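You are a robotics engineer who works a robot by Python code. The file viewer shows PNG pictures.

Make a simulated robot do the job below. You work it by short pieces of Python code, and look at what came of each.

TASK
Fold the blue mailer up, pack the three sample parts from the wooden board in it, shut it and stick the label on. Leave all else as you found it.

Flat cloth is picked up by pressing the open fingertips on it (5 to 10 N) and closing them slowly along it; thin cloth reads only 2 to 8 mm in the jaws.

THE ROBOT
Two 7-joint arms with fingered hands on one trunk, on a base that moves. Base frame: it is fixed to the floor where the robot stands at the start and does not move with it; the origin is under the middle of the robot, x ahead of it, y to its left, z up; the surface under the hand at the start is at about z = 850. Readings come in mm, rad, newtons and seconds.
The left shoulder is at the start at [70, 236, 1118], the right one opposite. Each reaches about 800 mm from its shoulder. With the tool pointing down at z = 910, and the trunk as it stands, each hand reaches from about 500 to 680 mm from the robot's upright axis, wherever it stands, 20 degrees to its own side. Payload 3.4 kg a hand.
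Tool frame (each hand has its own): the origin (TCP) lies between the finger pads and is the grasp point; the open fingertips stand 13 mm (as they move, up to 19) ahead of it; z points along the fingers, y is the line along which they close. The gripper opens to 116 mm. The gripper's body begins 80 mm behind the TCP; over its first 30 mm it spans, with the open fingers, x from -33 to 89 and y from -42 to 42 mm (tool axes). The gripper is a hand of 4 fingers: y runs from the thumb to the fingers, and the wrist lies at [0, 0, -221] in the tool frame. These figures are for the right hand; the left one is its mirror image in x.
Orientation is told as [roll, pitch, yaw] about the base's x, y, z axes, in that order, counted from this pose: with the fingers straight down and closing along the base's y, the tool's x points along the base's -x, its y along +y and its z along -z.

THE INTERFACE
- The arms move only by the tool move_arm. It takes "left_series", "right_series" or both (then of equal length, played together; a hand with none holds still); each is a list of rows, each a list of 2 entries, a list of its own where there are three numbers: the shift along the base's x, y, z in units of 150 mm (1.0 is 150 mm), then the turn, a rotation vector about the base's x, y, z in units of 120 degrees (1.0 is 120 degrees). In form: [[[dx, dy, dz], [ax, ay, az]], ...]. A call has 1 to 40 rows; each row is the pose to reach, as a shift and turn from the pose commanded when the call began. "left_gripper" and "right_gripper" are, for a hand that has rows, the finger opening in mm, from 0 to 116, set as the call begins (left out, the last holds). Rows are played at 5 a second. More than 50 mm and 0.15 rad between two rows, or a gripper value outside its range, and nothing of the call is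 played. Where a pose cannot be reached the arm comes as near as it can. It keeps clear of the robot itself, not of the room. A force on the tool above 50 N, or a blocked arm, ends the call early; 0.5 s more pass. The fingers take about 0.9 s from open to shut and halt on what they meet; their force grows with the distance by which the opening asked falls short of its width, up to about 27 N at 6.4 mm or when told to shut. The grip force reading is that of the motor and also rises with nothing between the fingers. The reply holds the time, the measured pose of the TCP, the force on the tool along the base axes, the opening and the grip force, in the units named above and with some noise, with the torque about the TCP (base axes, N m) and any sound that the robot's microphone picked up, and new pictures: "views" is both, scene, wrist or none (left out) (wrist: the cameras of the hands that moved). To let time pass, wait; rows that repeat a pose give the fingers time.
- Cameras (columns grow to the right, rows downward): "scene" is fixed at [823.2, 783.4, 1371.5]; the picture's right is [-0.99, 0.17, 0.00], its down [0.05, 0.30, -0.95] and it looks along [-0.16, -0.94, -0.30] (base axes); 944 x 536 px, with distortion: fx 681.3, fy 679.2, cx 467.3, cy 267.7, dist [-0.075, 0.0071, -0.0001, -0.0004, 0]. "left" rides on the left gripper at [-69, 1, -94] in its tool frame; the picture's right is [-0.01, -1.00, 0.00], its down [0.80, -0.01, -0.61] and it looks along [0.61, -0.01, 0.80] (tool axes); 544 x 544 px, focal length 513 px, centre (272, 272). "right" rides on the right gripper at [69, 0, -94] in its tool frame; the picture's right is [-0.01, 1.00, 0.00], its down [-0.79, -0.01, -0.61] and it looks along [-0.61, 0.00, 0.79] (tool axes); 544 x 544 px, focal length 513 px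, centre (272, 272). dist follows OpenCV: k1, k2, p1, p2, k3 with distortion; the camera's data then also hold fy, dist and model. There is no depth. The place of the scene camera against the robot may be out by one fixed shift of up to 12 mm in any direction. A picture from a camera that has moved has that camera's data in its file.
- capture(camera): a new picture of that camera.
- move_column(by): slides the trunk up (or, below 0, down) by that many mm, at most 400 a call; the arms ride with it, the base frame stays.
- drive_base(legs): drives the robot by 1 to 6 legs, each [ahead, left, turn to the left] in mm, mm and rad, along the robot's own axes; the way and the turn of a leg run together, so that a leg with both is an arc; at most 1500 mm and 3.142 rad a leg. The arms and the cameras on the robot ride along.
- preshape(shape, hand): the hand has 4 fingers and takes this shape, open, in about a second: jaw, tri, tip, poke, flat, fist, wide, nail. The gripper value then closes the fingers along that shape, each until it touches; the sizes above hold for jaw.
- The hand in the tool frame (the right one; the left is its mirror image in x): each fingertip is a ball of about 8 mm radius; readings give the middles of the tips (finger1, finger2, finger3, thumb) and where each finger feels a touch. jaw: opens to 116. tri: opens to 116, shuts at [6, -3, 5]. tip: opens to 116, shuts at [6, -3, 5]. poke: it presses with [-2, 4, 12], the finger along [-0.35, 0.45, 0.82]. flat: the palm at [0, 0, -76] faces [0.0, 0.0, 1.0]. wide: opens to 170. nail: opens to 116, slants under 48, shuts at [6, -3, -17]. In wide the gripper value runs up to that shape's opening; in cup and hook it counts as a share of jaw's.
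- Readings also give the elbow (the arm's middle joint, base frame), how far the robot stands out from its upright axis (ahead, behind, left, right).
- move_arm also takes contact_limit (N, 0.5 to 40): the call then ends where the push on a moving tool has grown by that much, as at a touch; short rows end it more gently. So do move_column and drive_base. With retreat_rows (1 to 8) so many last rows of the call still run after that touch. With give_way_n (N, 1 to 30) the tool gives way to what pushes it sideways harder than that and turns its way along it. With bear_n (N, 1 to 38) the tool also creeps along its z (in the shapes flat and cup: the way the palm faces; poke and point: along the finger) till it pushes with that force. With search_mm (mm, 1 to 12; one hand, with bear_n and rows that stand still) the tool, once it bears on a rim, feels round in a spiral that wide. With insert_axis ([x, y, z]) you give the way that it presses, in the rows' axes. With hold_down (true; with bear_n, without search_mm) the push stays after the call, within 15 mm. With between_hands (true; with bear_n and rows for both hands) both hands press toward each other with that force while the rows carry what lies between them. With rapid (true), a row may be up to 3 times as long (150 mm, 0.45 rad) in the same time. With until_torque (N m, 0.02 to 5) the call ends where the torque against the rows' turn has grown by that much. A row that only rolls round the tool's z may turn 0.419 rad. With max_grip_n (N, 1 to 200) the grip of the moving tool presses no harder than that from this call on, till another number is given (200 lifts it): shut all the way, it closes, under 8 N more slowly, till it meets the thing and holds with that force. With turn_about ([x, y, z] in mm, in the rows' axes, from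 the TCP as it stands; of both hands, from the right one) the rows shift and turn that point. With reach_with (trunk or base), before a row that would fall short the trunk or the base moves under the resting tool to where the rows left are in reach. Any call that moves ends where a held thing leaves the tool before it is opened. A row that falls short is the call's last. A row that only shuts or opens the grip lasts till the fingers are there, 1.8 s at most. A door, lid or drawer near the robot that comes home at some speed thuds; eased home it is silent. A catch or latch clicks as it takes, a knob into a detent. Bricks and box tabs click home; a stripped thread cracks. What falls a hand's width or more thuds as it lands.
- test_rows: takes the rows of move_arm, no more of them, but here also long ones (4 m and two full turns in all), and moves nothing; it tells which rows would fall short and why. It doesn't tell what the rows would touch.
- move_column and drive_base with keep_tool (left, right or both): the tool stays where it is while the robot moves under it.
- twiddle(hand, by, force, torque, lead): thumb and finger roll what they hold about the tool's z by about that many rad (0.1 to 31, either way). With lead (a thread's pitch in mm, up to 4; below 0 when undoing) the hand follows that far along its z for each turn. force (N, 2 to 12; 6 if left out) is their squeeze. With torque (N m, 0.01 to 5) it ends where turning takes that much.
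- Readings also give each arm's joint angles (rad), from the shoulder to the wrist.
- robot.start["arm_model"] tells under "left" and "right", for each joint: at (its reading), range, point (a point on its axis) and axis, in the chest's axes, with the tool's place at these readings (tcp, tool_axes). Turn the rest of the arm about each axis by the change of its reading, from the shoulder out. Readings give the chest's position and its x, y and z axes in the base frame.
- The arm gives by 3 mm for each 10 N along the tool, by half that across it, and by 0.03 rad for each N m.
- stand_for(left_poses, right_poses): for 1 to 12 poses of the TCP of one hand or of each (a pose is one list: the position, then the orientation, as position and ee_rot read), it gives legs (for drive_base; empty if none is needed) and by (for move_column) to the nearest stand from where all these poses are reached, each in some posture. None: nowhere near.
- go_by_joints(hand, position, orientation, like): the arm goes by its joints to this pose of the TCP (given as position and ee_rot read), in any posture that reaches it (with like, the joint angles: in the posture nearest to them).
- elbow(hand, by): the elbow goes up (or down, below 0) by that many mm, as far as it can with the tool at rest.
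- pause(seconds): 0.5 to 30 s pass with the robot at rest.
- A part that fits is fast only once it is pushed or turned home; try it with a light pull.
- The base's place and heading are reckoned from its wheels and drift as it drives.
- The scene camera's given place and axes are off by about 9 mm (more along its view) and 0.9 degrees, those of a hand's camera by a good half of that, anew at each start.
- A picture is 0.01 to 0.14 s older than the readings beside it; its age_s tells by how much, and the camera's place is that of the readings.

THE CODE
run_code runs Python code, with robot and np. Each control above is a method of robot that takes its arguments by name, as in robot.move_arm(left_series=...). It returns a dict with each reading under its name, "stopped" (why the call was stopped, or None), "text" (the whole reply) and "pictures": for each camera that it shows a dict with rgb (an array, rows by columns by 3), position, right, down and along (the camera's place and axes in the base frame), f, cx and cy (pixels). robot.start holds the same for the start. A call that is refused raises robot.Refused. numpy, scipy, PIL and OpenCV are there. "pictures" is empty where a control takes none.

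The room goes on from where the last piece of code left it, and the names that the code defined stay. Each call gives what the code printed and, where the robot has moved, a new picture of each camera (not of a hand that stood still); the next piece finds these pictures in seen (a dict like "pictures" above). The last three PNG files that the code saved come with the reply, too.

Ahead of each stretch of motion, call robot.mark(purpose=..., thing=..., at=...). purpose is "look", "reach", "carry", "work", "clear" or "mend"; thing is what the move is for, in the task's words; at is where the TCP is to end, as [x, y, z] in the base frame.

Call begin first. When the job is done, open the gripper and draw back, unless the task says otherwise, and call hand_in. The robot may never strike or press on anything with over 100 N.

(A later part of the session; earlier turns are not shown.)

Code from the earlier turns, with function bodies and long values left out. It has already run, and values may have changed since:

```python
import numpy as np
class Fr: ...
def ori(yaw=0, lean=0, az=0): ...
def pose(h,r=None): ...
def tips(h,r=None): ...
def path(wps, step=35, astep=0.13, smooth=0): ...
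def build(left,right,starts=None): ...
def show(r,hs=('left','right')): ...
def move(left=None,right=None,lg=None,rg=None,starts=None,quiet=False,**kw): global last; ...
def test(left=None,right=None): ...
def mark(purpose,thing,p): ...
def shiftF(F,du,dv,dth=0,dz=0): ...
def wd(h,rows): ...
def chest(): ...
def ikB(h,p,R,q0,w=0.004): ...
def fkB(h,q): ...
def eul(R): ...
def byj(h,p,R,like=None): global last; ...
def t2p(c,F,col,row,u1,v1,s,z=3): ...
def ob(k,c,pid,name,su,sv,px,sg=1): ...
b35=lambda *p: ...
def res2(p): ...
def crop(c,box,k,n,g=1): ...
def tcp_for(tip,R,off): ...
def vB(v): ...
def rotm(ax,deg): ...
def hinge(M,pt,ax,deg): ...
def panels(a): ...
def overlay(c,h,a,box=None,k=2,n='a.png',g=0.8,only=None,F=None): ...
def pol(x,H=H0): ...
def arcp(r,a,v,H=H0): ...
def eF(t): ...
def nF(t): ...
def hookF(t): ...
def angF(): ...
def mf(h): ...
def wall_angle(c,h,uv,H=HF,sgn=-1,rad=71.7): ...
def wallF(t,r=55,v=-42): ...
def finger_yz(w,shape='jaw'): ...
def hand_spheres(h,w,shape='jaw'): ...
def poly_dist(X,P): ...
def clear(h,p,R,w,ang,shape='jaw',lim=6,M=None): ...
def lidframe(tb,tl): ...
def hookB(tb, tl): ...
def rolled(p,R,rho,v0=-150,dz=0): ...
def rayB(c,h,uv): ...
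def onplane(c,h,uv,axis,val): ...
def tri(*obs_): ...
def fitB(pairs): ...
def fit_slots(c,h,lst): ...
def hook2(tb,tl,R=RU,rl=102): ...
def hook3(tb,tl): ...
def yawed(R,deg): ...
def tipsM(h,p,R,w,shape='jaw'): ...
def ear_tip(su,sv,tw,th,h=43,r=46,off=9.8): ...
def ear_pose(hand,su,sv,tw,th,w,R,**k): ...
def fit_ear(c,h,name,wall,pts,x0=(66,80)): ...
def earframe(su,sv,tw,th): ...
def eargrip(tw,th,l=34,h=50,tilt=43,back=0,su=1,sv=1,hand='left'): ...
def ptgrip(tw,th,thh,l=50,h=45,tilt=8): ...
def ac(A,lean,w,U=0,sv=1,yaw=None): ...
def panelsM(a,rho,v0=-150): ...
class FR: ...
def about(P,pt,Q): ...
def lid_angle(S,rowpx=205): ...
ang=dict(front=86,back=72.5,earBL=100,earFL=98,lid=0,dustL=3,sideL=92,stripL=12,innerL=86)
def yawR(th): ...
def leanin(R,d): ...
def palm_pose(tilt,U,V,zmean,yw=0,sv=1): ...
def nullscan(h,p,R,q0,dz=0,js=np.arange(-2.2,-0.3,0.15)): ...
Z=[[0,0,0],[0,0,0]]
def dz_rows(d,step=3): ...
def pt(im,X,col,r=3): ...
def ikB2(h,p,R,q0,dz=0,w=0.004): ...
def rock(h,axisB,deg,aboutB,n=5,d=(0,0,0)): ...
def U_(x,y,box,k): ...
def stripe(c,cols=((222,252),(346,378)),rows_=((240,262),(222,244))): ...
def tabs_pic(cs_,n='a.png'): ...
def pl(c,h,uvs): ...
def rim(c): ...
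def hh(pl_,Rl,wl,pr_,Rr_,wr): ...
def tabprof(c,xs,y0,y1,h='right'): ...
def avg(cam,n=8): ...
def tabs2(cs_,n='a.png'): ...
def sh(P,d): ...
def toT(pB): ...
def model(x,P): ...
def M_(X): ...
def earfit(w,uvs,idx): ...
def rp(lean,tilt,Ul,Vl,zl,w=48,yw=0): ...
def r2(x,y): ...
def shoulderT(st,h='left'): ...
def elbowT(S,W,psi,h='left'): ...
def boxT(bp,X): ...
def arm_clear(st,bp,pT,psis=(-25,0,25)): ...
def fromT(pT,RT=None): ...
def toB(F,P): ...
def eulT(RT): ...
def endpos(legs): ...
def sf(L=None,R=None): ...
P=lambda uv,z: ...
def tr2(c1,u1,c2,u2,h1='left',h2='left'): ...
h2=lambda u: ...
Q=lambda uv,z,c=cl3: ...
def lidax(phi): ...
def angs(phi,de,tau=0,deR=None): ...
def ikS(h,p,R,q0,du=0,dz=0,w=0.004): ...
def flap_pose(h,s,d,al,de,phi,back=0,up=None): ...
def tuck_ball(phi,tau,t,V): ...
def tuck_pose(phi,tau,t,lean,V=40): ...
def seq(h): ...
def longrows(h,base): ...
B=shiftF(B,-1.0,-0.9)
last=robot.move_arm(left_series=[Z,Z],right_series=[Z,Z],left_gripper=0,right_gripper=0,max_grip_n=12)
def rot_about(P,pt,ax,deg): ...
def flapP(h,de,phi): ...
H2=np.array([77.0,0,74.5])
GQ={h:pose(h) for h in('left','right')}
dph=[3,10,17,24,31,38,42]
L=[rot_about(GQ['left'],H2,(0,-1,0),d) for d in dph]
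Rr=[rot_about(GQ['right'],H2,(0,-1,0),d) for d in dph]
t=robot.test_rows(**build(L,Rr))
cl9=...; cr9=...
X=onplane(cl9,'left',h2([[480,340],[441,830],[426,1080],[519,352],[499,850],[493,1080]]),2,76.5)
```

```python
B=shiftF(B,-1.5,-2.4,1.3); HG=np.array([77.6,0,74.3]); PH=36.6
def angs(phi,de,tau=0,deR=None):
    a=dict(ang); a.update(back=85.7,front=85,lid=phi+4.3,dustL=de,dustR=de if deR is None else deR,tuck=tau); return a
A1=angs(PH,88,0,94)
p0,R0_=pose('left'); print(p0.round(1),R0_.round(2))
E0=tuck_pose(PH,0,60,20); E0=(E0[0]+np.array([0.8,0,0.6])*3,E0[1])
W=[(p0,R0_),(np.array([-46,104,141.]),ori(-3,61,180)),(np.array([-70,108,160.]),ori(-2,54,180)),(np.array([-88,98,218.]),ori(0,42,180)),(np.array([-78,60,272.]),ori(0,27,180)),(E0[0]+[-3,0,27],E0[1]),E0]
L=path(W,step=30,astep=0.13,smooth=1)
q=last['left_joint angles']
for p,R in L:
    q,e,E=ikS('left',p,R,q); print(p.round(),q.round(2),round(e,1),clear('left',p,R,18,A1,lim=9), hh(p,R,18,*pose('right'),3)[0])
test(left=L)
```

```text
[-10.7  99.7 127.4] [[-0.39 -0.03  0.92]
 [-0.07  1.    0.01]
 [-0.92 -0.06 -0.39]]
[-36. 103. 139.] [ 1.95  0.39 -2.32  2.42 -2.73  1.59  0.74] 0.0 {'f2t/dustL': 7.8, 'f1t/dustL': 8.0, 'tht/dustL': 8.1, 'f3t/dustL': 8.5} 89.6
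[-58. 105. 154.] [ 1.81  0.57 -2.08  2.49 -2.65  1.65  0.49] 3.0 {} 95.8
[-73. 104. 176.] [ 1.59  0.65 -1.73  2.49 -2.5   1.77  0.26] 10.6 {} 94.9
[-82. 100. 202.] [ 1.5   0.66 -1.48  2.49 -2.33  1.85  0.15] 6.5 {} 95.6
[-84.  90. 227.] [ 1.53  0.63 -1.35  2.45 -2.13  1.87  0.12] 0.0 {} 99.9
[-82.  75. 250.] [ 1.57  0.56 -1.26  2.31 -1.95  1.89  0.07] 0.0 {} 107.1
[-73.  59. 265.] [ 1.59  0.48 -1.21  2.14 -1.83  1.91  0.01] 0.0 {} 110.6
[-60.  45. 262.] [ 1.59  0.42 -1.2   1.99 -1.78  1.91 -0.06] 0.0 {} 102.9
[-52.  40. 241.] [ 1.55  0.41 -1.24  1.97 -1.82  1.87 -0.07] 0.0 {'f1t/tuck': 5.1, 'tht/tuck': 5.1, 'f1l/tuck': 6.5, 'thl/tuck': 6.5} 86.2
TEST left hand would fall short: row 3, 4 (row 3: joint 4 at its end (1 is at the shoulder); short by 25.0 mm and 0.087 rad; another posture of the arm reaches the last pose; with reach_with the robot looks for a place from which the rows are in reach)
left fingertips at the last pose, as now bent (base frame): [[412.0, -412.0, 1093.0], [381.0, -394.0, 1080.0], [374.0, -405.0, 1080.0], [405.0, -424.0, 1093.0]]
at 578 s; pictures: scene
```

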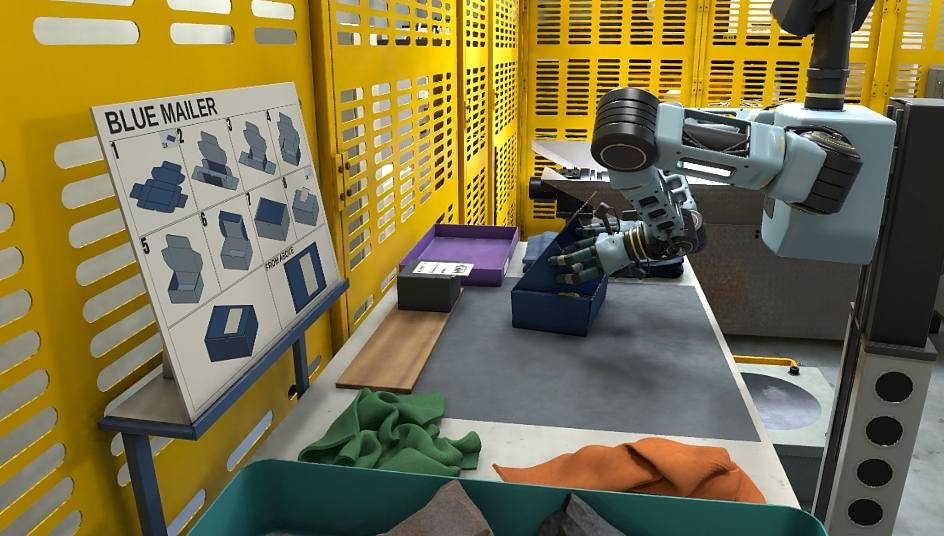

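```python
W=[(p0,R0_),(np.array([-42,102,140.]),ori(-3,58,180)),(np.array([-63,98,165.]),ori(-2,44,180)),(np.array([-80,80,218.]),ori(0,33,180)),(np.array([-78,54,272.]),ori(0,24,180)),(E0[0]+[-3,0,28],E0[1]),E0]
L=path(W,step=28,astep=0.13,smooth=1)
q=last['left_joint angles']
for p,R in L:
    q,e,E=ikS('left',p,R,q); print(p.round(),q.round(2),round(e,1),clear('left',p,R,18,A1,lim=12))
t=robot.test_rows(**build(L,None)); print(t['text'].split('\n')[0])
if t['text'].startswith('every row'):
    mark('clear','left dust flap of the mailer',p0)
    last=robot.move_arm(left_series=[Z,Z,Z],left_gripper=20); show(last)
    cl9=avg('left',6); crop(cl9,(136,50,408,544),2,'a.png',0.6)
```

```text
[-29. 101. 136.] [ 1.95  0.4  -2.31  2.4  -2.71  1.55  0.73] 0.0 {'f2t/dustL': 5.2, 'f1t/dustL': 6.0, 'f2l/dustL': 9.1, 'tht/dustL': 9.7, 'f1l/dustL': 9.9, 'f3t/dustL': 10.6}
[-45. 101. 146.] [ 2.01  0.45 -2.24  2.45 -2.54  1.48  0.62] 0.0 {'f1t/dustL': 8.9, 'f2t/dustL': 9.9}
[-57.  98. 159.] [ 2.07  0.52 -2.14  2.46 -2.33  1.41  0.51] 0.0 {}
[-66.  93. 178.] [ 2.11  0.56 -2.04  2.44 -2.11  1.37  0.4 ] 0.0 {}
[-74.  86. 200.] [ 2.15  0.58 -1.94  2.39 -1.9   1.36  0.3 ] 0.0 {}
[-78.  76. 225.] [ 2.17  0.58 -1.85  2.31 -1.72  1.38  0.2 ] 0.0 {'tht/tuck': 5.6, 'thl/tuck': 6.1, 'f1t/tuck': 6.9, 'f1l/tuck': 10.1}
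[-79.  65. 249.] [ 2.18  0.55 -1.77  2.21 -1.57  1.41  0.11] 0.0 {'tht/tuck': 9.4, 'f1t/tuck': 9.5}
[-72.  53. 265.] [ 2.17  0.51 -1.73  2.09 -1.46  1.45  0.02] 0.0 {}
[-60.  43. 262.] [ 2.13  0.46 -1.73  1.98 -1.42  1.45 -0.05] 0.0 {}
[-52.  40. 241.] [ 2.1   0.45 -1.77  1.97 -1.47  1.41 -0.04] 0.0 {'f1t/tuck': 5.1, 'tht/tuck': 5.1, 'f1l/tuck': 6.5, 'thl/tuck': 6.5}
every row is in reach
t 579.9 stopped None
  left [ -9.5 100.7 126.6] z [ 0.92  0.01 -0.39] y [-0.04  1.   -0.06] F [-0.3 -0.4  0.3] w 19.5 g 0.2 q [ 1.87  0.36 -2.35  2.32 -2.84  1.62  0.84]
  right [-16.4 -96.9 129.6] z [ 0.98 -0.08 -0.18] y [0.09 0.99 0.06] F [ 0.8 -1.7  2.3] w 0.2 g 12.1 q [ 1.63  0.4  -2.33  2.26 -0.06 -1.85  0.74]
  | left_mean force: [-0.66, 0.28, 0.61]
  | right_mean force: [-0.06, -1.02, 2.44]
  | right_touch: [[18.5, 1.5, 4.8], [-18.3, 1.2, 5.1], [-19.6, -1.3, 3.4], [18.3, -1.3, 4.8]]
  | left joints allow a turn about the tool's z of: [4.189, -2.094]
  | stops so far: 2, the hardest at 54 N
at 580 s; pictures: scene, left, a.png
```

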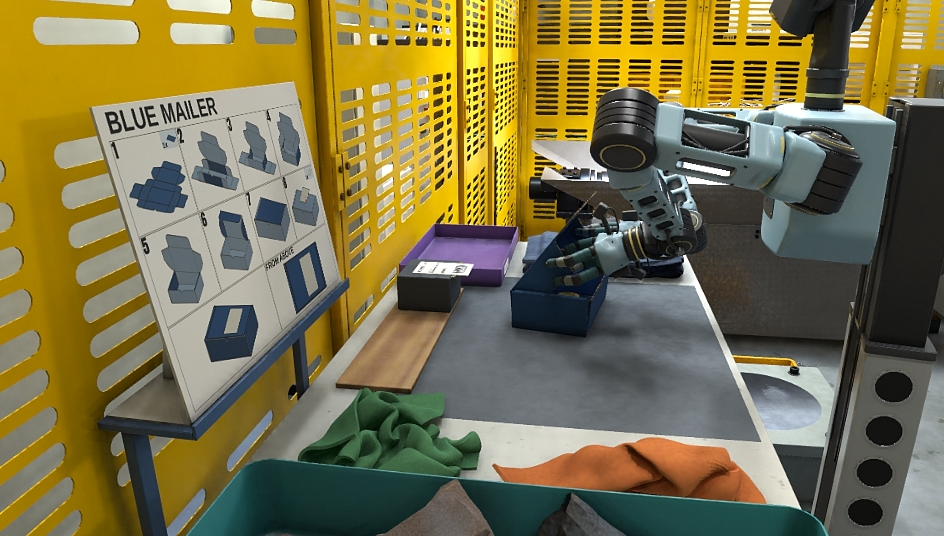

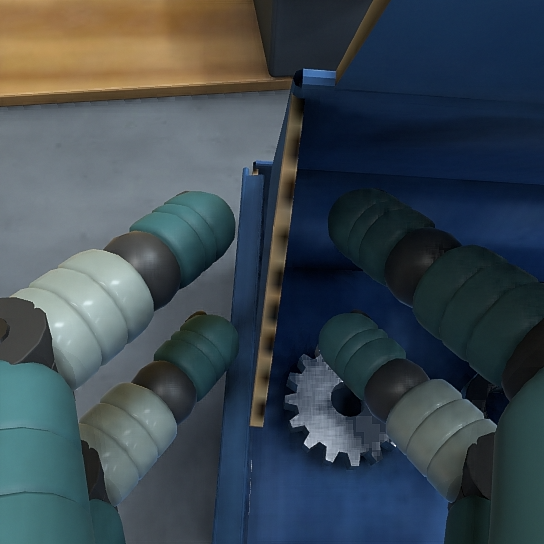

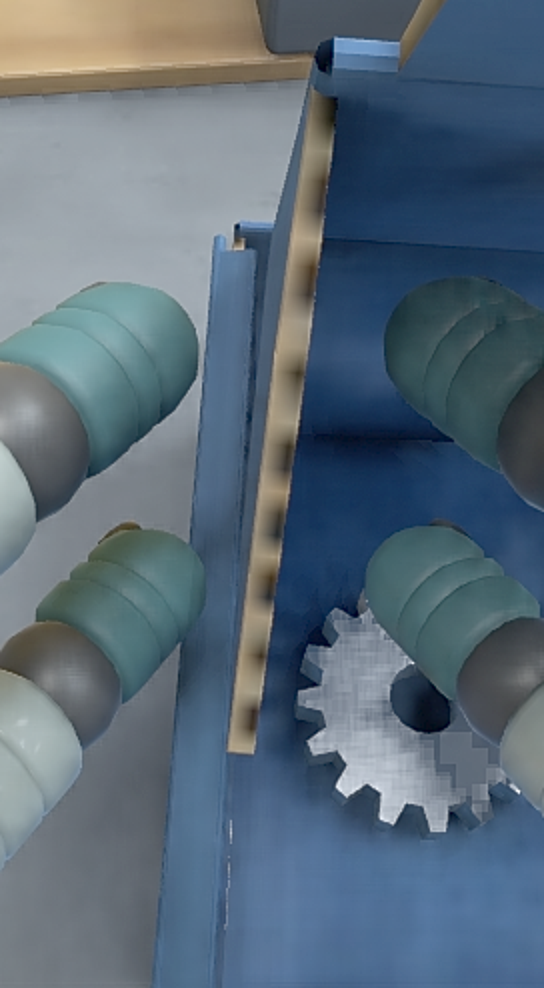

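```python
p0,R0_=pose('left')
W=[(p0,R0_),(np.array([-42,103,140.]),ori(-3,58,180)),(np.array([-64,99,165.]),ori(-2,44,180)),(np.array([-85,80,218.]),ori(0,33,180)),(np.array([-83,54,274.]),ori(0,24,180)),(E0[0]+[-2,0,29],E0[1]),E0]
L=path(W,step=28,astep=0.13,smooth=1)
t=robot.test_rows(**build(L,None)); print(t['text'].split('\n')[0])
if t['text'].startswith('every row'):
    mark('reach','tuck of the mailer lid',E0[0])
    move(left=L,lg=40); print(E0[0].round(1),np.round(tips('left'),1).tolist())
    cl10=avg('left',6); overlay(cl10,'left',A1,k=2,n='a.png',g=0.6,only=['lid','tuck'])
    cs=avg('scene',8); overlay(cs,'scene',A1,box=(470,150,670,350),k=5,n='b.png',g=0.6,only=['lid','tuck','dustL','sideL','front'])
```

```text
every row is in reach
t 582.5 stopped None
  left [-52.3  39.7 241.9] z [ 0.34  0.   -0.94] y [-0.01  1.    0.  ] F [ 0.2 -0.8  0.6] w 38.4 g 0.0 q [ 2.11  0.45 -1.78  1.99 -1.46  1.41 -0.02]
  | right_touch: [[19.1, 1.3, 5.0], [-19.2, 0.8, 5.4], [-19.7, -1.9, 4.3], [19.8, -1.9, 4.8]]
  | left joints allow a turn about the tool's z of: [2.967, -3.665]
  | stops so far: 2, the hardest at 54 N
[-51.9  40.  240.9] [[-33.4, 68.0, 243.5], [-68.3, 67.4, 230.5], [-67.8, 11.4, 230.2], [-32.1, 11.1, 244.7]]
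at 582 s; pictures: scene, left, a.png, b.png
```

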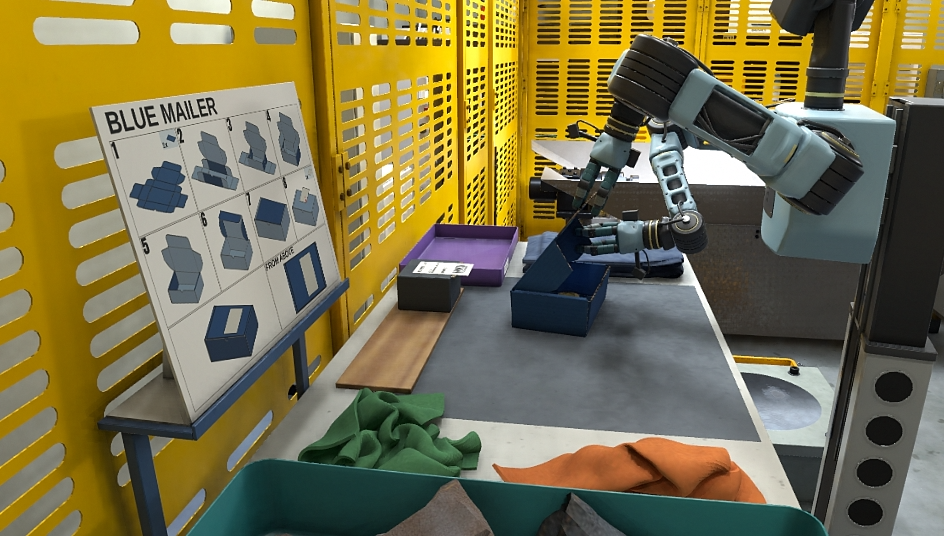

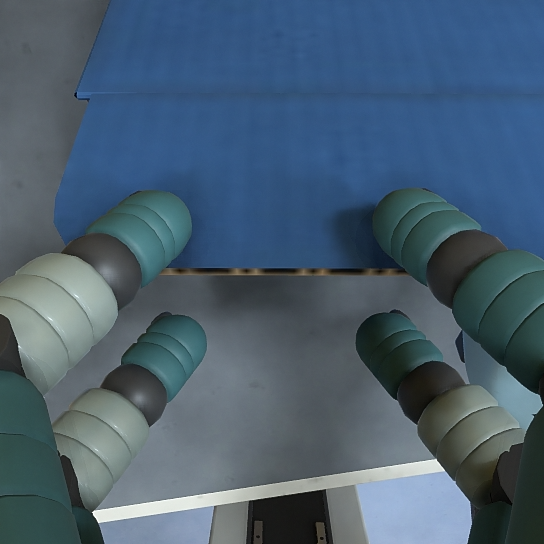

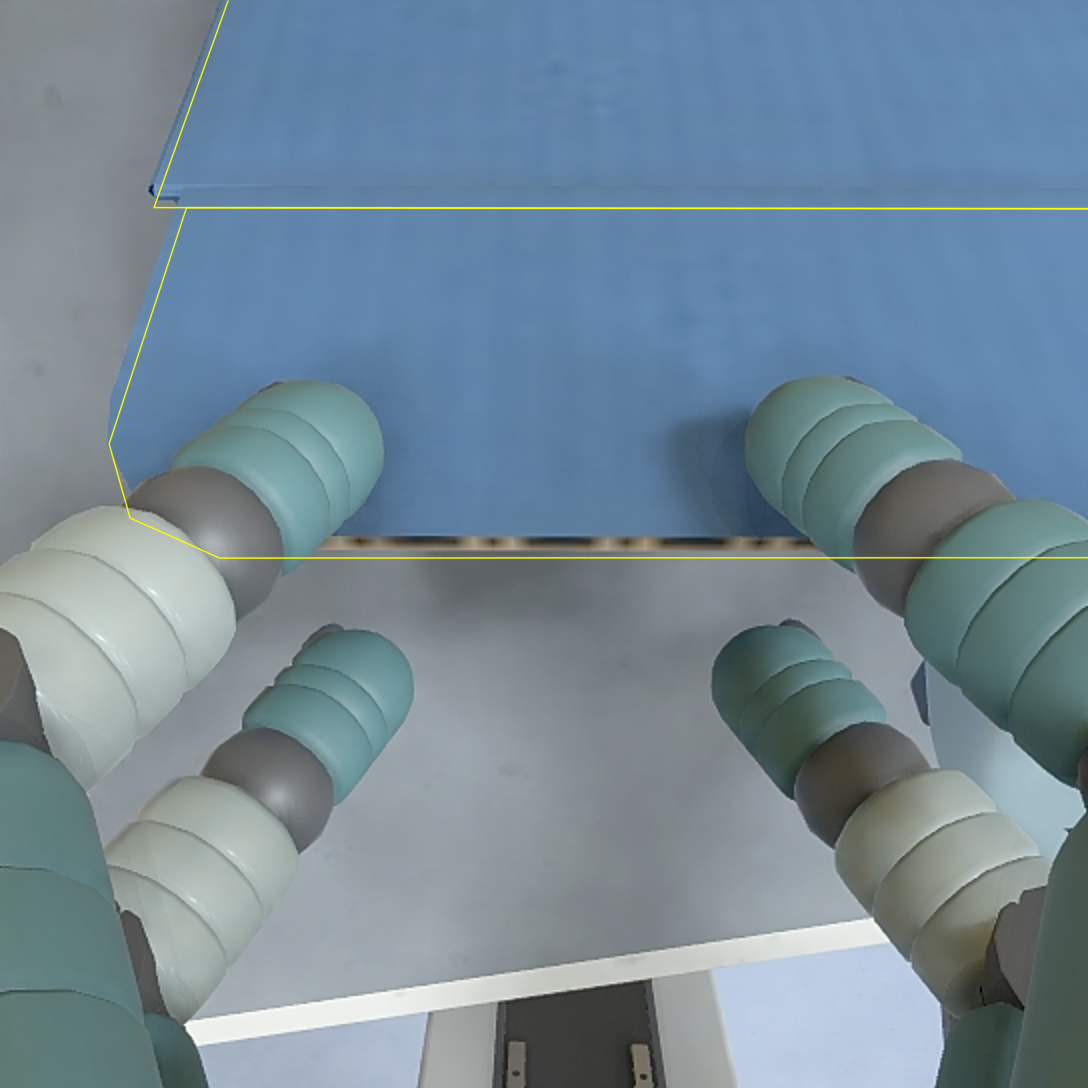

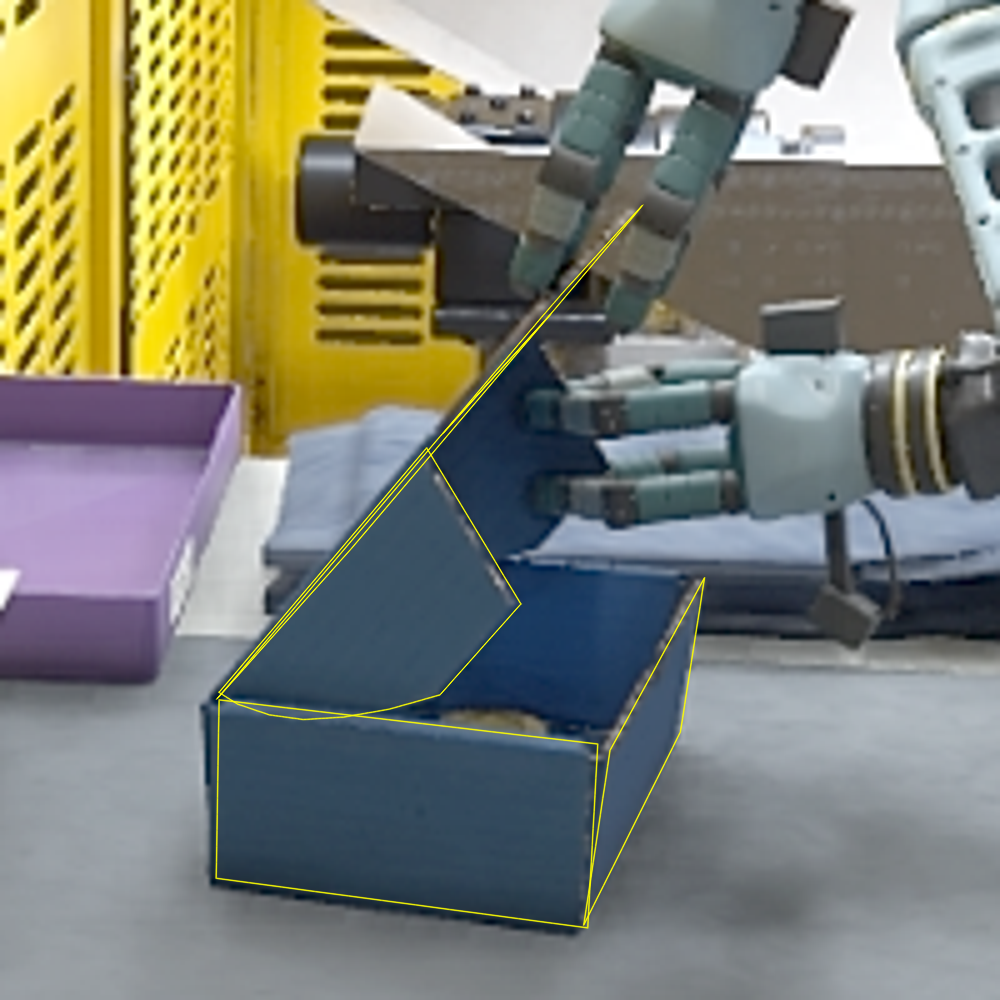

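```python
taus=[4,14,24,34,44,51,54]
L=[tuck_pose(PH,ta,59-3.5*ta/54,20+4*ta/54) for ta in taus]
print([hh(p,R,40,*pose('right'),3)[0] for p,R in L]); print(clear('right',*pose('right'),3,angs(PH,88,54,94),lim=12))
mark('work','tuck of the mailer lid',L[-1][0])
move(left=L); show(last,['right']); print(L[-1][0].round(1),np.round(tips('left'),1).tolist())
A2=angs(PH,88,54,94)
cl10=avg('left',6); overlay(cl10,'left',A2,k=2,n='a.png',g=0.6,only=['lid','tuck'])
cs=avg('scene',8); overlay(cs,'scene',A2,box=(470,150,670,350),k=5,n='b.png',g=0.6,only=['lid','tuck','dustL','sideL','front'])
```

```text
[74.8, 69.3, 63.3, 57.2, 50.8, 46.1, 44.3]
{'tht/dustR': -1.5, 'f3t/dustR': -0.7, 'f2t/dustR': 1.5, 'f1t/dustR': 2.3, 'thl/dustR': 2.6, 'f3l/dustR': 3.4, 'f2l/dustR': 6.0, 'f1l/dustR': 6.8, 'f2p/tuck': 10.0}
t 584.4 stopped None
  left [-80.5  40.7 193. ] z [ 0.41 -0.   -0.91] y [ 0.  1. -0.] F [2.1 0.4 3.9] w 39.2 g 0.2 q [ 2.1   0.44 -1.87  2.18 -1.64  1.32  0.2 ]
  | left_touch: [[-14.6, 31.5, 14.5], -, -, [-12.6, -31.4, 14.3]]
  | right_touch: [[19.3, 1.2, 5.8], [-19.2, 0.5, 4.7], [-18.6, -1.8, 4.1], [19.2, -1.6, 5.4]]
  | left joints allow a turn about the tool's z of: [3.142, -2.793]
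  | stops so far: 2, the hardest at 54 N
t 584.4 stopped None
  right [-17.8 -97.3 128.9] z [ 0.98 -0.08 -0.18] y [0.09 0.99 0.06] F [-1.1  0.4 -5.2] w 0.2 g 12.0 q [ 1.62  0.39 -2.33  2.26 -0.07 -1.85  0.74]
  | left_touch: [[-14.6, 31.5, 14.5], -, -, [-12.6, -31.4, 14.3]]
  | right_touch: [[19.3, 1.2, 5.8], [-19.2, 0.5, 4.7], [-18.6, -1.8, 4.1], [19.2, -1.6, 5.4]]
  | left joints allow a turn about the tool's z of: [3.142, -2.793]
  | stops so far: 2, the hardest at 54 N
[-81.3  40.  192.6] [[-61.5, 68.9, 195.8], [-95.4, 68.3, 180.3], [-95.3, 12.3, 180.5], [-62.2, 12.8, 195.7]]
at 584 s; pictures: scene, left, a.png, b.png
```

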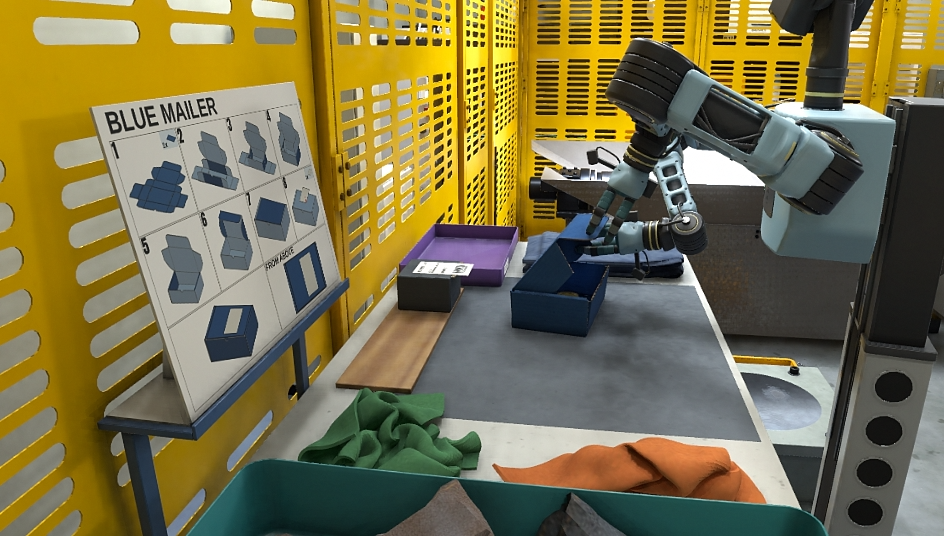

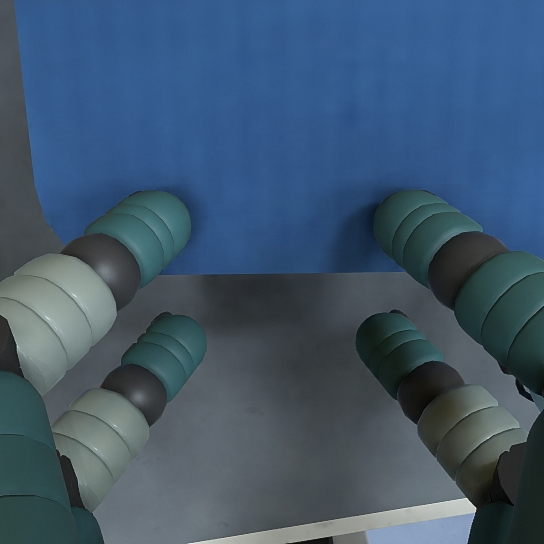

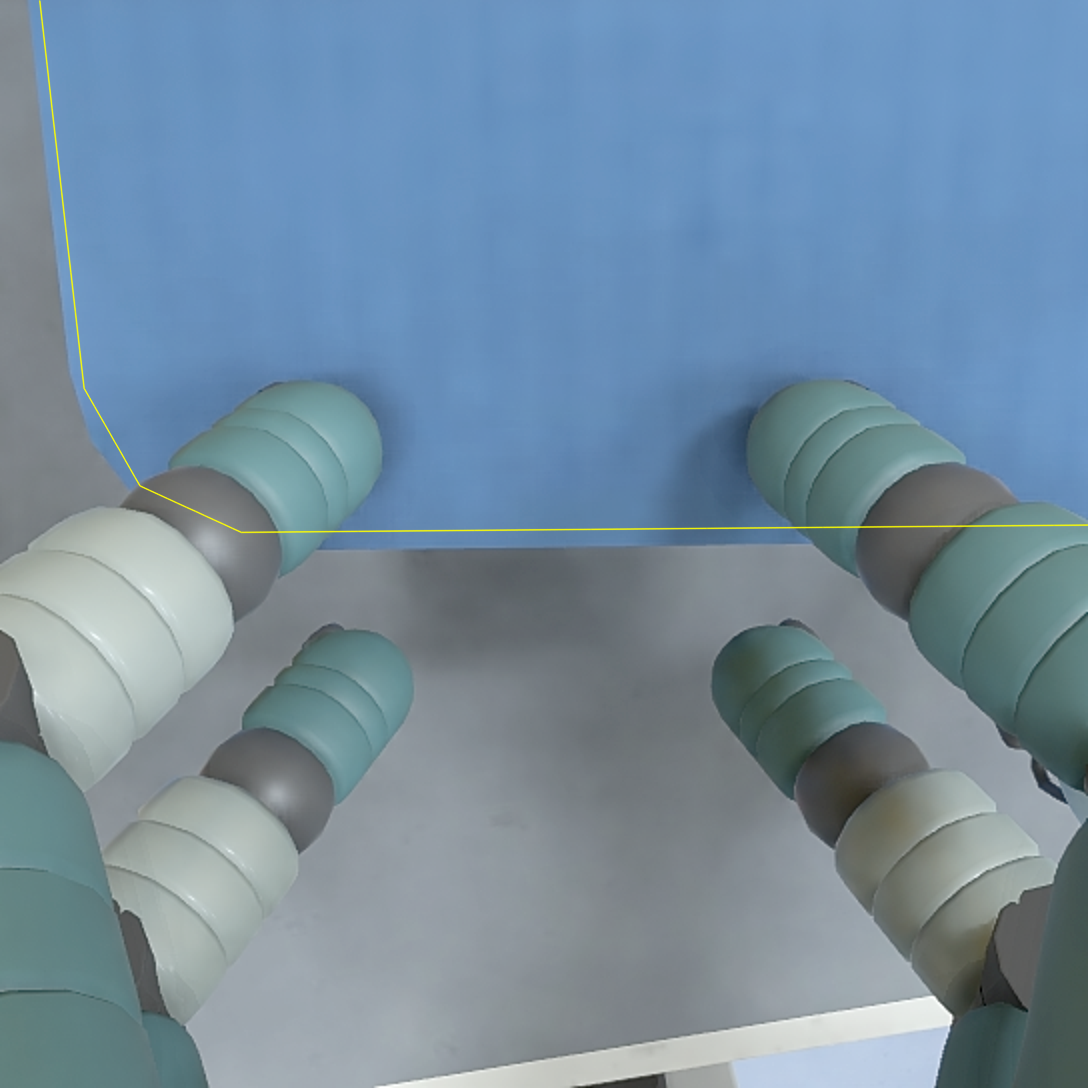

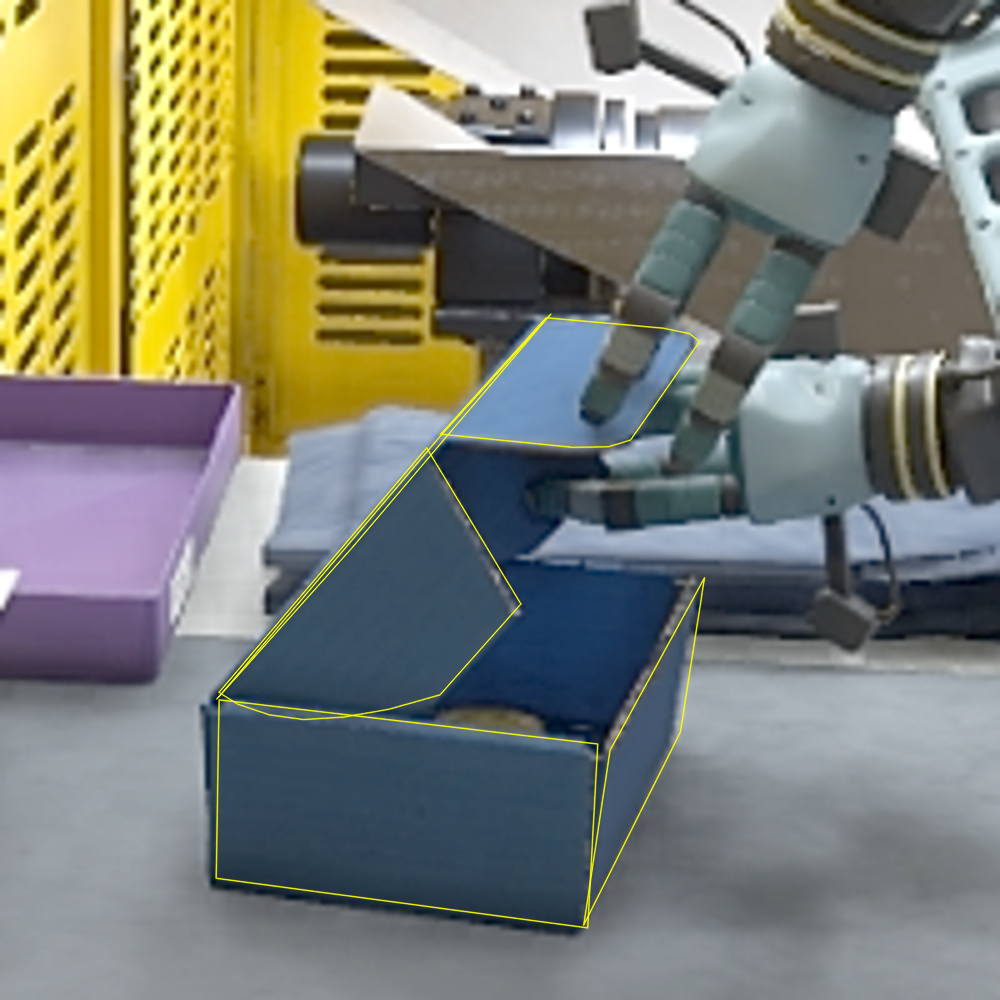

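```python
def meanF(n=10):
    rs=[robot.capture(camera='left') for i in range(n)]
    out={}
    for h in('left','right'):
        k=h+'_contact_force'
        if k in rs[0]: out[h]=(np.mean([r[k] for r in rs],0)@B.R).round(2)
    print(rs[-1].get('time'),out, list(rs[0].keys())[:8]); return out
meanF(12)
```

```text
None {} ['stopped', 'text', 'taken', 'pictures']
at 584 s; pictures: none, as the robot has not moved
```

```python
mark('clear','right dust flap of the mailer',pose('right')[0])
last=robot.move_arm(right_series=[Z,Z,Z],right_gripper=20); show(last); print(mf('left'),mf('right'),np.round(tips('left'),1).tolist())
cl10=avg('left',6); overlay(cl10,'left',A2,k=1.5,n='a.png',g=0.6,only=['lid','tuck'])
cs=avg('scene',8); overlay(cs,'scene',A2,box=(470,150,670,350),k=5,n='b.png',g=0.6,only=['lid','tuck','dustL','sideL','front'])
```

```text
t 587.0 stopped None
  left [-83.6  40.  192.8] z [ 0.41 -0.   -0.91] y [ 0.  1. -0.] F [-0.7 -0.5  1.8] w 39.6 g 0.0 q [ 2.1   0.43 -1.87  2.18 -1.64  1.32  0.2 ]
  right [-18.3 -97.  130.2] z [ 0.98 -0.08 -0.18] y [0.09 0.99 0.06] F [-0.6 -0.2  0.5] w 19.8 g 0.1 q [ 1.62  0.39 -2.33  2.26 -0.06 -1.85  0.74]
  | left_mean force: [-0.5, -0.07, 3.11]
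  | left_touch: [[-14.0, 30.2, 13.9], -, -, [-13.2, -29.8, 12.2]]
  | right_mean force: [-0.39, -0.06, -1.2]
  | right joints allow a turn about the tool's z of: [3.84, -4.014]
  | stops so far: 2, the hardest at 54 N
[-0.4 -0.3  3.1] [-0.3 -0.2 -1.2] [[-64.7, 68.1, 197.2], [-98.5, 67.7, 180.2], [-98.5, 11.7, 180.2], [-65.5, 11.3, 196.5]]
at 587 s; pictures: scene, right, a.png, b.png
```

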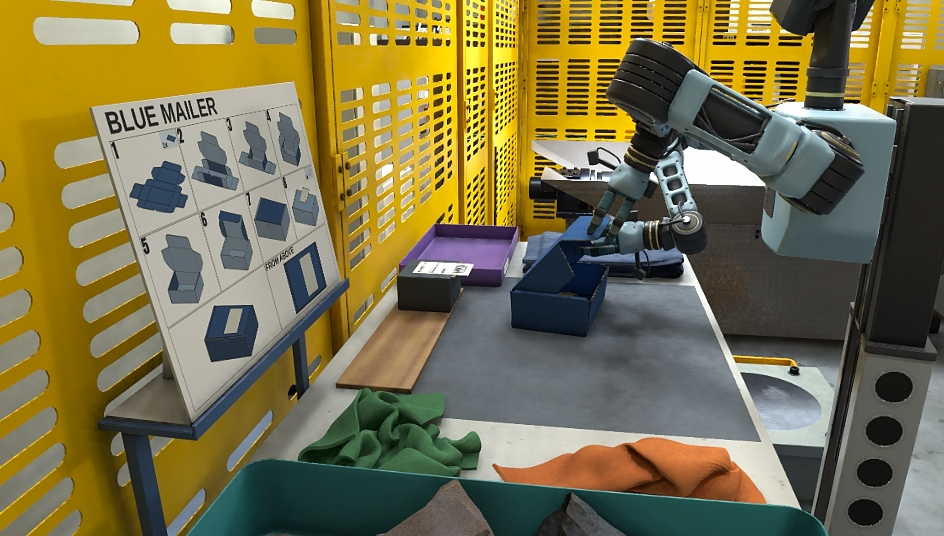

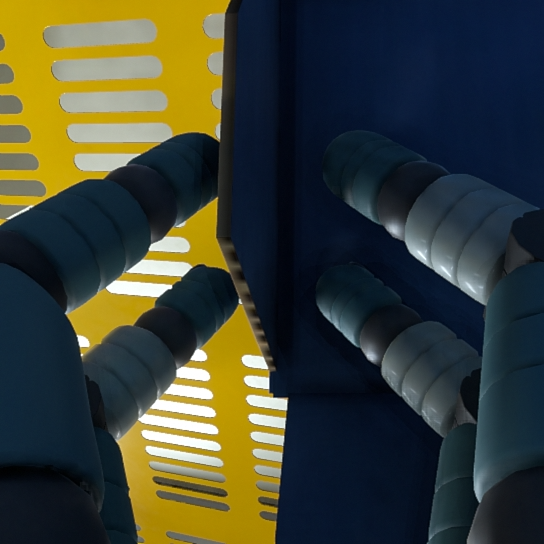

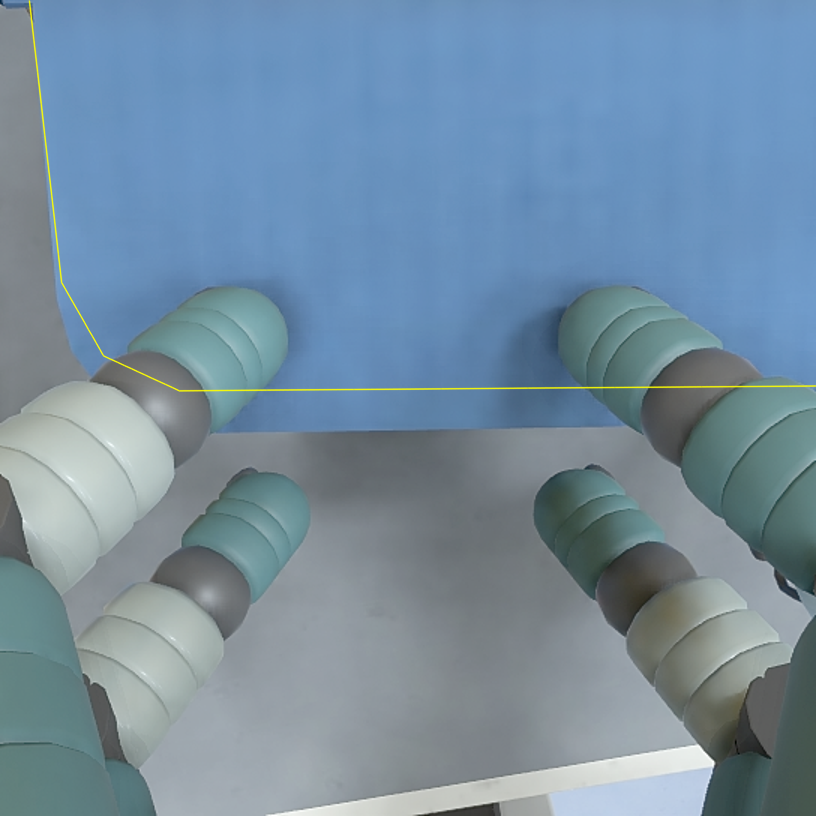

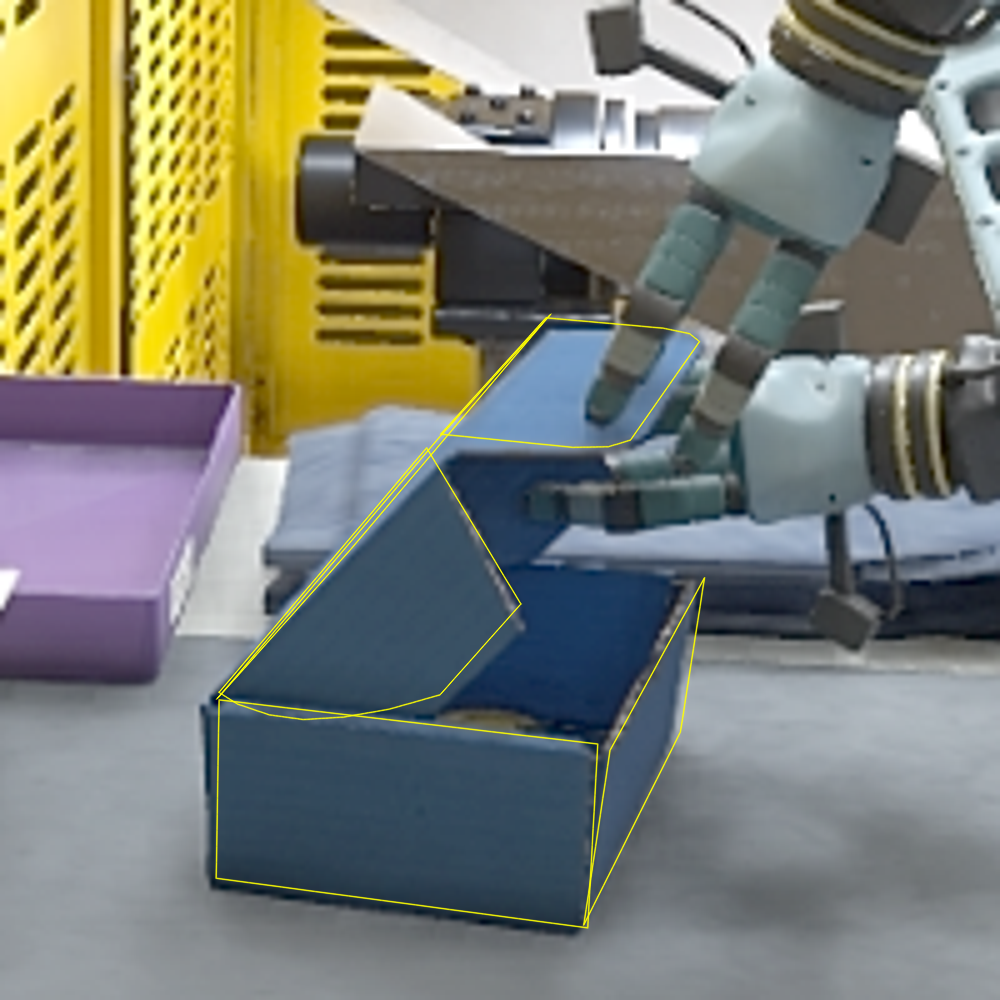

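```python
cr10=avg('right',8); crop(cr10,(150,0,350,450),2.4,'a.png',0.45)
for z in (116,119,122): print('flap corner',onplane(cr10,'right',np.array([[222,238.]]),2,z).round(1))
for z in (179,182,185): print('lid corner',onplane(cr10,'right',np.array([[272,395.],[274,370]]),2,z).round(1))
print('flap lower corner',[onplane(cr10,'right',np.array([[229,13.]]),2,z).round(1) for z in(78,81,84)])
print(np.round(tips('right'),1).tolist())
crop(cs,(545,245,620,300),13,'b.png',0.5)
for z in(181,184): print('L corner',onplane(cl10,'left',np.array([[1,3.],[20,5]]),2,z).round(1))
for z in(184,186,188): print('tuck tip',onplane(cl10,'left',np.array([[145,288.],[410,284]]),2,z).round(1))
```

```text
flap corner [[ -40.4 -104.8  116. ]]
flap corner [[ -33.5 -106.4  119. ]]
flap corner [[ -26.7 -108.   122. ]]
lid corner [[ -12.  -102.3  179. ]
 [  -0.5 -102.8  179. ]]
lid corner [[  -8.6 -102.9  182. ]
 [   3.3 -103.4  182. ]]
lid corner [[  -5.2 -103.4  185. ]
 [   7.  -103.9  185. ]]
flap lower corner [array([[-79.3, -92.5,  78. ]]), array([[ 275.1, -154.9,   81. ]]), array([[ 629.5, -217.3,   84. ]])]
[[-15.3, -78.5, 112.1], [-8.7, -80.9, 148.9], [-11.5, -117.5, 147.3], [-18.1, -114.4, 109.4]]
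L corner [[-14.2 103.2 181. ]
 [-14.6  98.9 181. ]]
L corner [[-14.9 101.7 184. ]
 [-15.4  97.6 184. ]]
tuck tip [[-80.9  73.9 184. ]
 [-80.4   6.8 184. ]]
tuck tip [[-80.4  73.4 186. ]
 [-79.9   7.4 186. ]]
tuck tip [[-79.8  72.9 188. ]
 [-79.3   7.9 188. ]]
at 587 s; pictures: a.png, b.png
```

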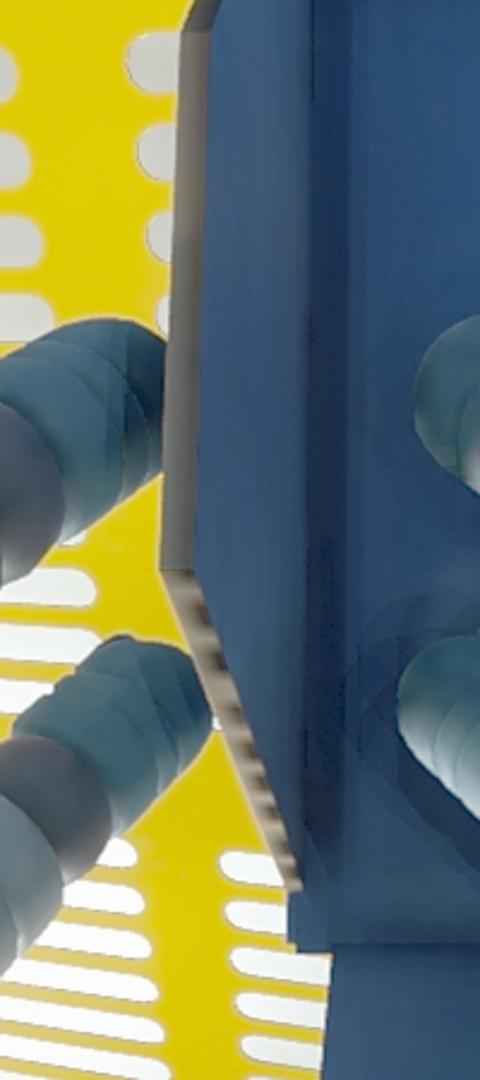

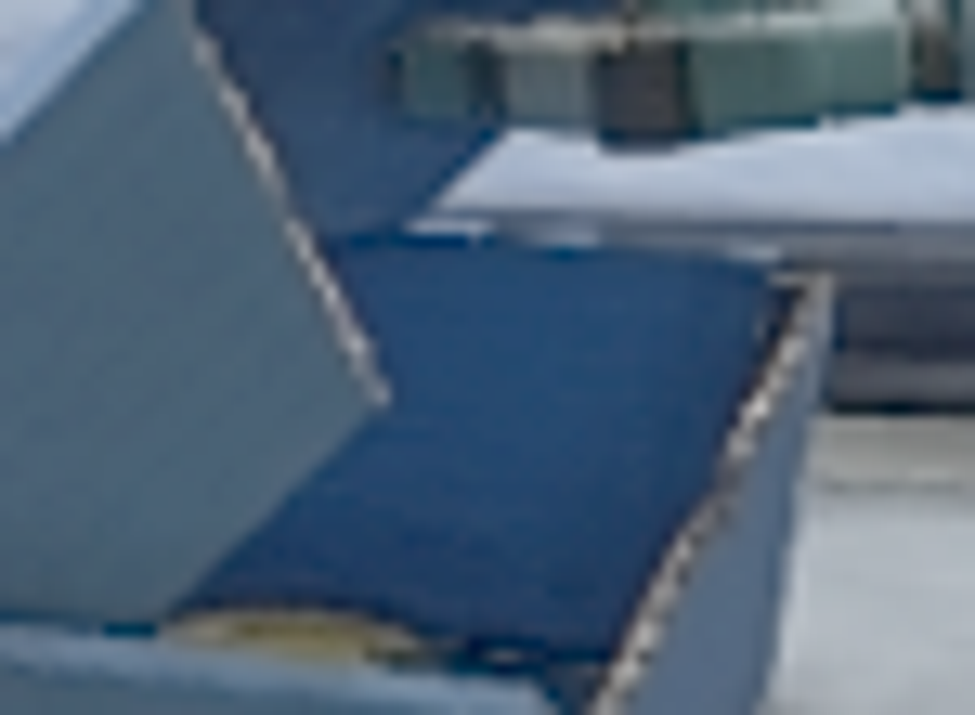

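```python
PH,TA,TT=40.0,47.5,53.0
A2=angs(PH,88,TA)
def tipsT(w): return np.array([[19,w/2+8,5],[-19,w/2+8,5],[-19,-w/2-8,5],[19,-w/2-8,5]])
def lid_pose(phi,s,V,R,w=6,gap=0):
    es,en=lidax(phi); X=tipsT(w)@R.T; i=int(np.argmax(X@en)); ball=HG+s*es-(9.1+gap)*en+[0,V,0]; return ball-X[i],R,i
SEQ=[(40,47.5,53,24),(41,60,51.8,27),(42.5,75,50.2,31),(44,88,48.8,35),(46,100,47.4,39),(53,100,46.7,41),(61,100,45.9,43),(68,100,45.2,45)]
for yaw,lean,az in((0,18,-90),(45,28,-70),(90,35,-60),(60,30,-60),(70,32,-75)):
    R=ori(yaw,lean,az); q=[1.7,0.7,-1.7,1.5,1.7,-1.3,-1.5]; out=[]
    for ph,ta,t,ln in (SEQ[0],SEQ[4],SEQ[7],(90,86,45,45)):
        p,_,i=lid_pose(ph,100,-52,R); q,e,E=ikS('right',p,R,q); pl=tuck_pose(min(ph,68),ta if ph<80 else 100,t,ln)
        c=clear('right',p,R,6,angs(ph,88,ta),lim=5)
        out.append((i,p.round().tolist(),hh(*pl,40,p,R,6)[0],round(e,1),q[4:].round(1).tolist(),[k for k in c if k[2]!='t']))
    print(yaw,lean,az); [print('   ',o) for o in out]
```

```text
0 18 -90
    (3, [39.0, -43.0, 165.0], 57.5, np.float64(0.0), [1.9, -1.3, -0.7], ['thl/lid'])
    (3, [31.0, -43.0, 158.0], 68.1, np.float64(0.0), [1.9, -1.3, -0.7], ['thl/lid'])
    (3, [7.0, -43.0, 128.0], 67.6, np.float64(0.0), [1.8, -1.2, -0.6], [])
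    (3, [-3.0, -43.0, 92.0], 47.8, np.float64(0.0), [1.8, -1.1, -0.6], [])
45 28 -70
    (0, [42.0, -48.0, 160.0], 73.7, np.float64(0.0), [2.0, -1.4, -1.7], ['f1l/lid'])
    (0, [34.0, -48.0, 154.0], 72.6, np.float64(0.0), [2.0, -1.4, -1.7], [])
    (3, [-5.0, -35.0, 133.0], 60.2, np.float64(0.0), [2.0, -1.3, -1.5], [])
    (3, [-15.0, -35.0, 96.0], 39.2, np.float64(0.0), [1.9, -1.2, -1.5], [])
90 35 -60
    (0, [34.0, -37.0, 167.0], 68.3, np.float64(0.0), [2.1, -1.6, -2.5], ['f1l/lid'])
    (0, [25.0, -37.0, 161.0], 69.0, np.float64(0.0), [2.1, -1.5, -2.5], ['f1l/lid'])
    (0, [2.0, -37.0, 131.0], 71.4, np.float64(0.0), [2.0, -1.4, -2.4], [])
    (3, [-30.0, -39.0, 100.0], 33.0, np.float64(0.0), [2.0, -1.3, -2.4], [])
60 30 -60
    (0, [41.0, -43.0, 161.0], 76.7, np.float64(0.0), [2.0, -1.5, -2.0], ['f1l/lid'])
    (0, [32.0, -43.0, 155.0], 74.4, np.float64(0.0), [2.0, -1.5, -1.9], [])
    (3, [-9.0, -34.0, 134.0], 60.2, np.float64(0.0), [2.0, -1.4, -1.8], [])
    (3, [-20.0, -34.0, 97.0], 41.4, np.float64(0.0), [2.0, -1.3, -1.8], [])
70 32 -75
    (0, [38.0, -42.0, 166.0], 70.3, np.float64(0.0), [2.0, -1.4, -2.1], ['f1l/lid'])
    (0, [30.0, -42.0, 159.0], 70.6, np.float64(0.0), [2.0, -1.3, -2.1], ['f1l/lid'])
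    (0, [6.0, -42.0, 129.0], 74.2, np.float64(0.0), [2.0, -1.3, -2.1], [])
    (3, [-25.0, -36.0, 99.0], 39.0, np.float64(0.0), [1.9, -1.2, -2.0], [])
at 587 s; pictures: none, as the robot has not moved
```

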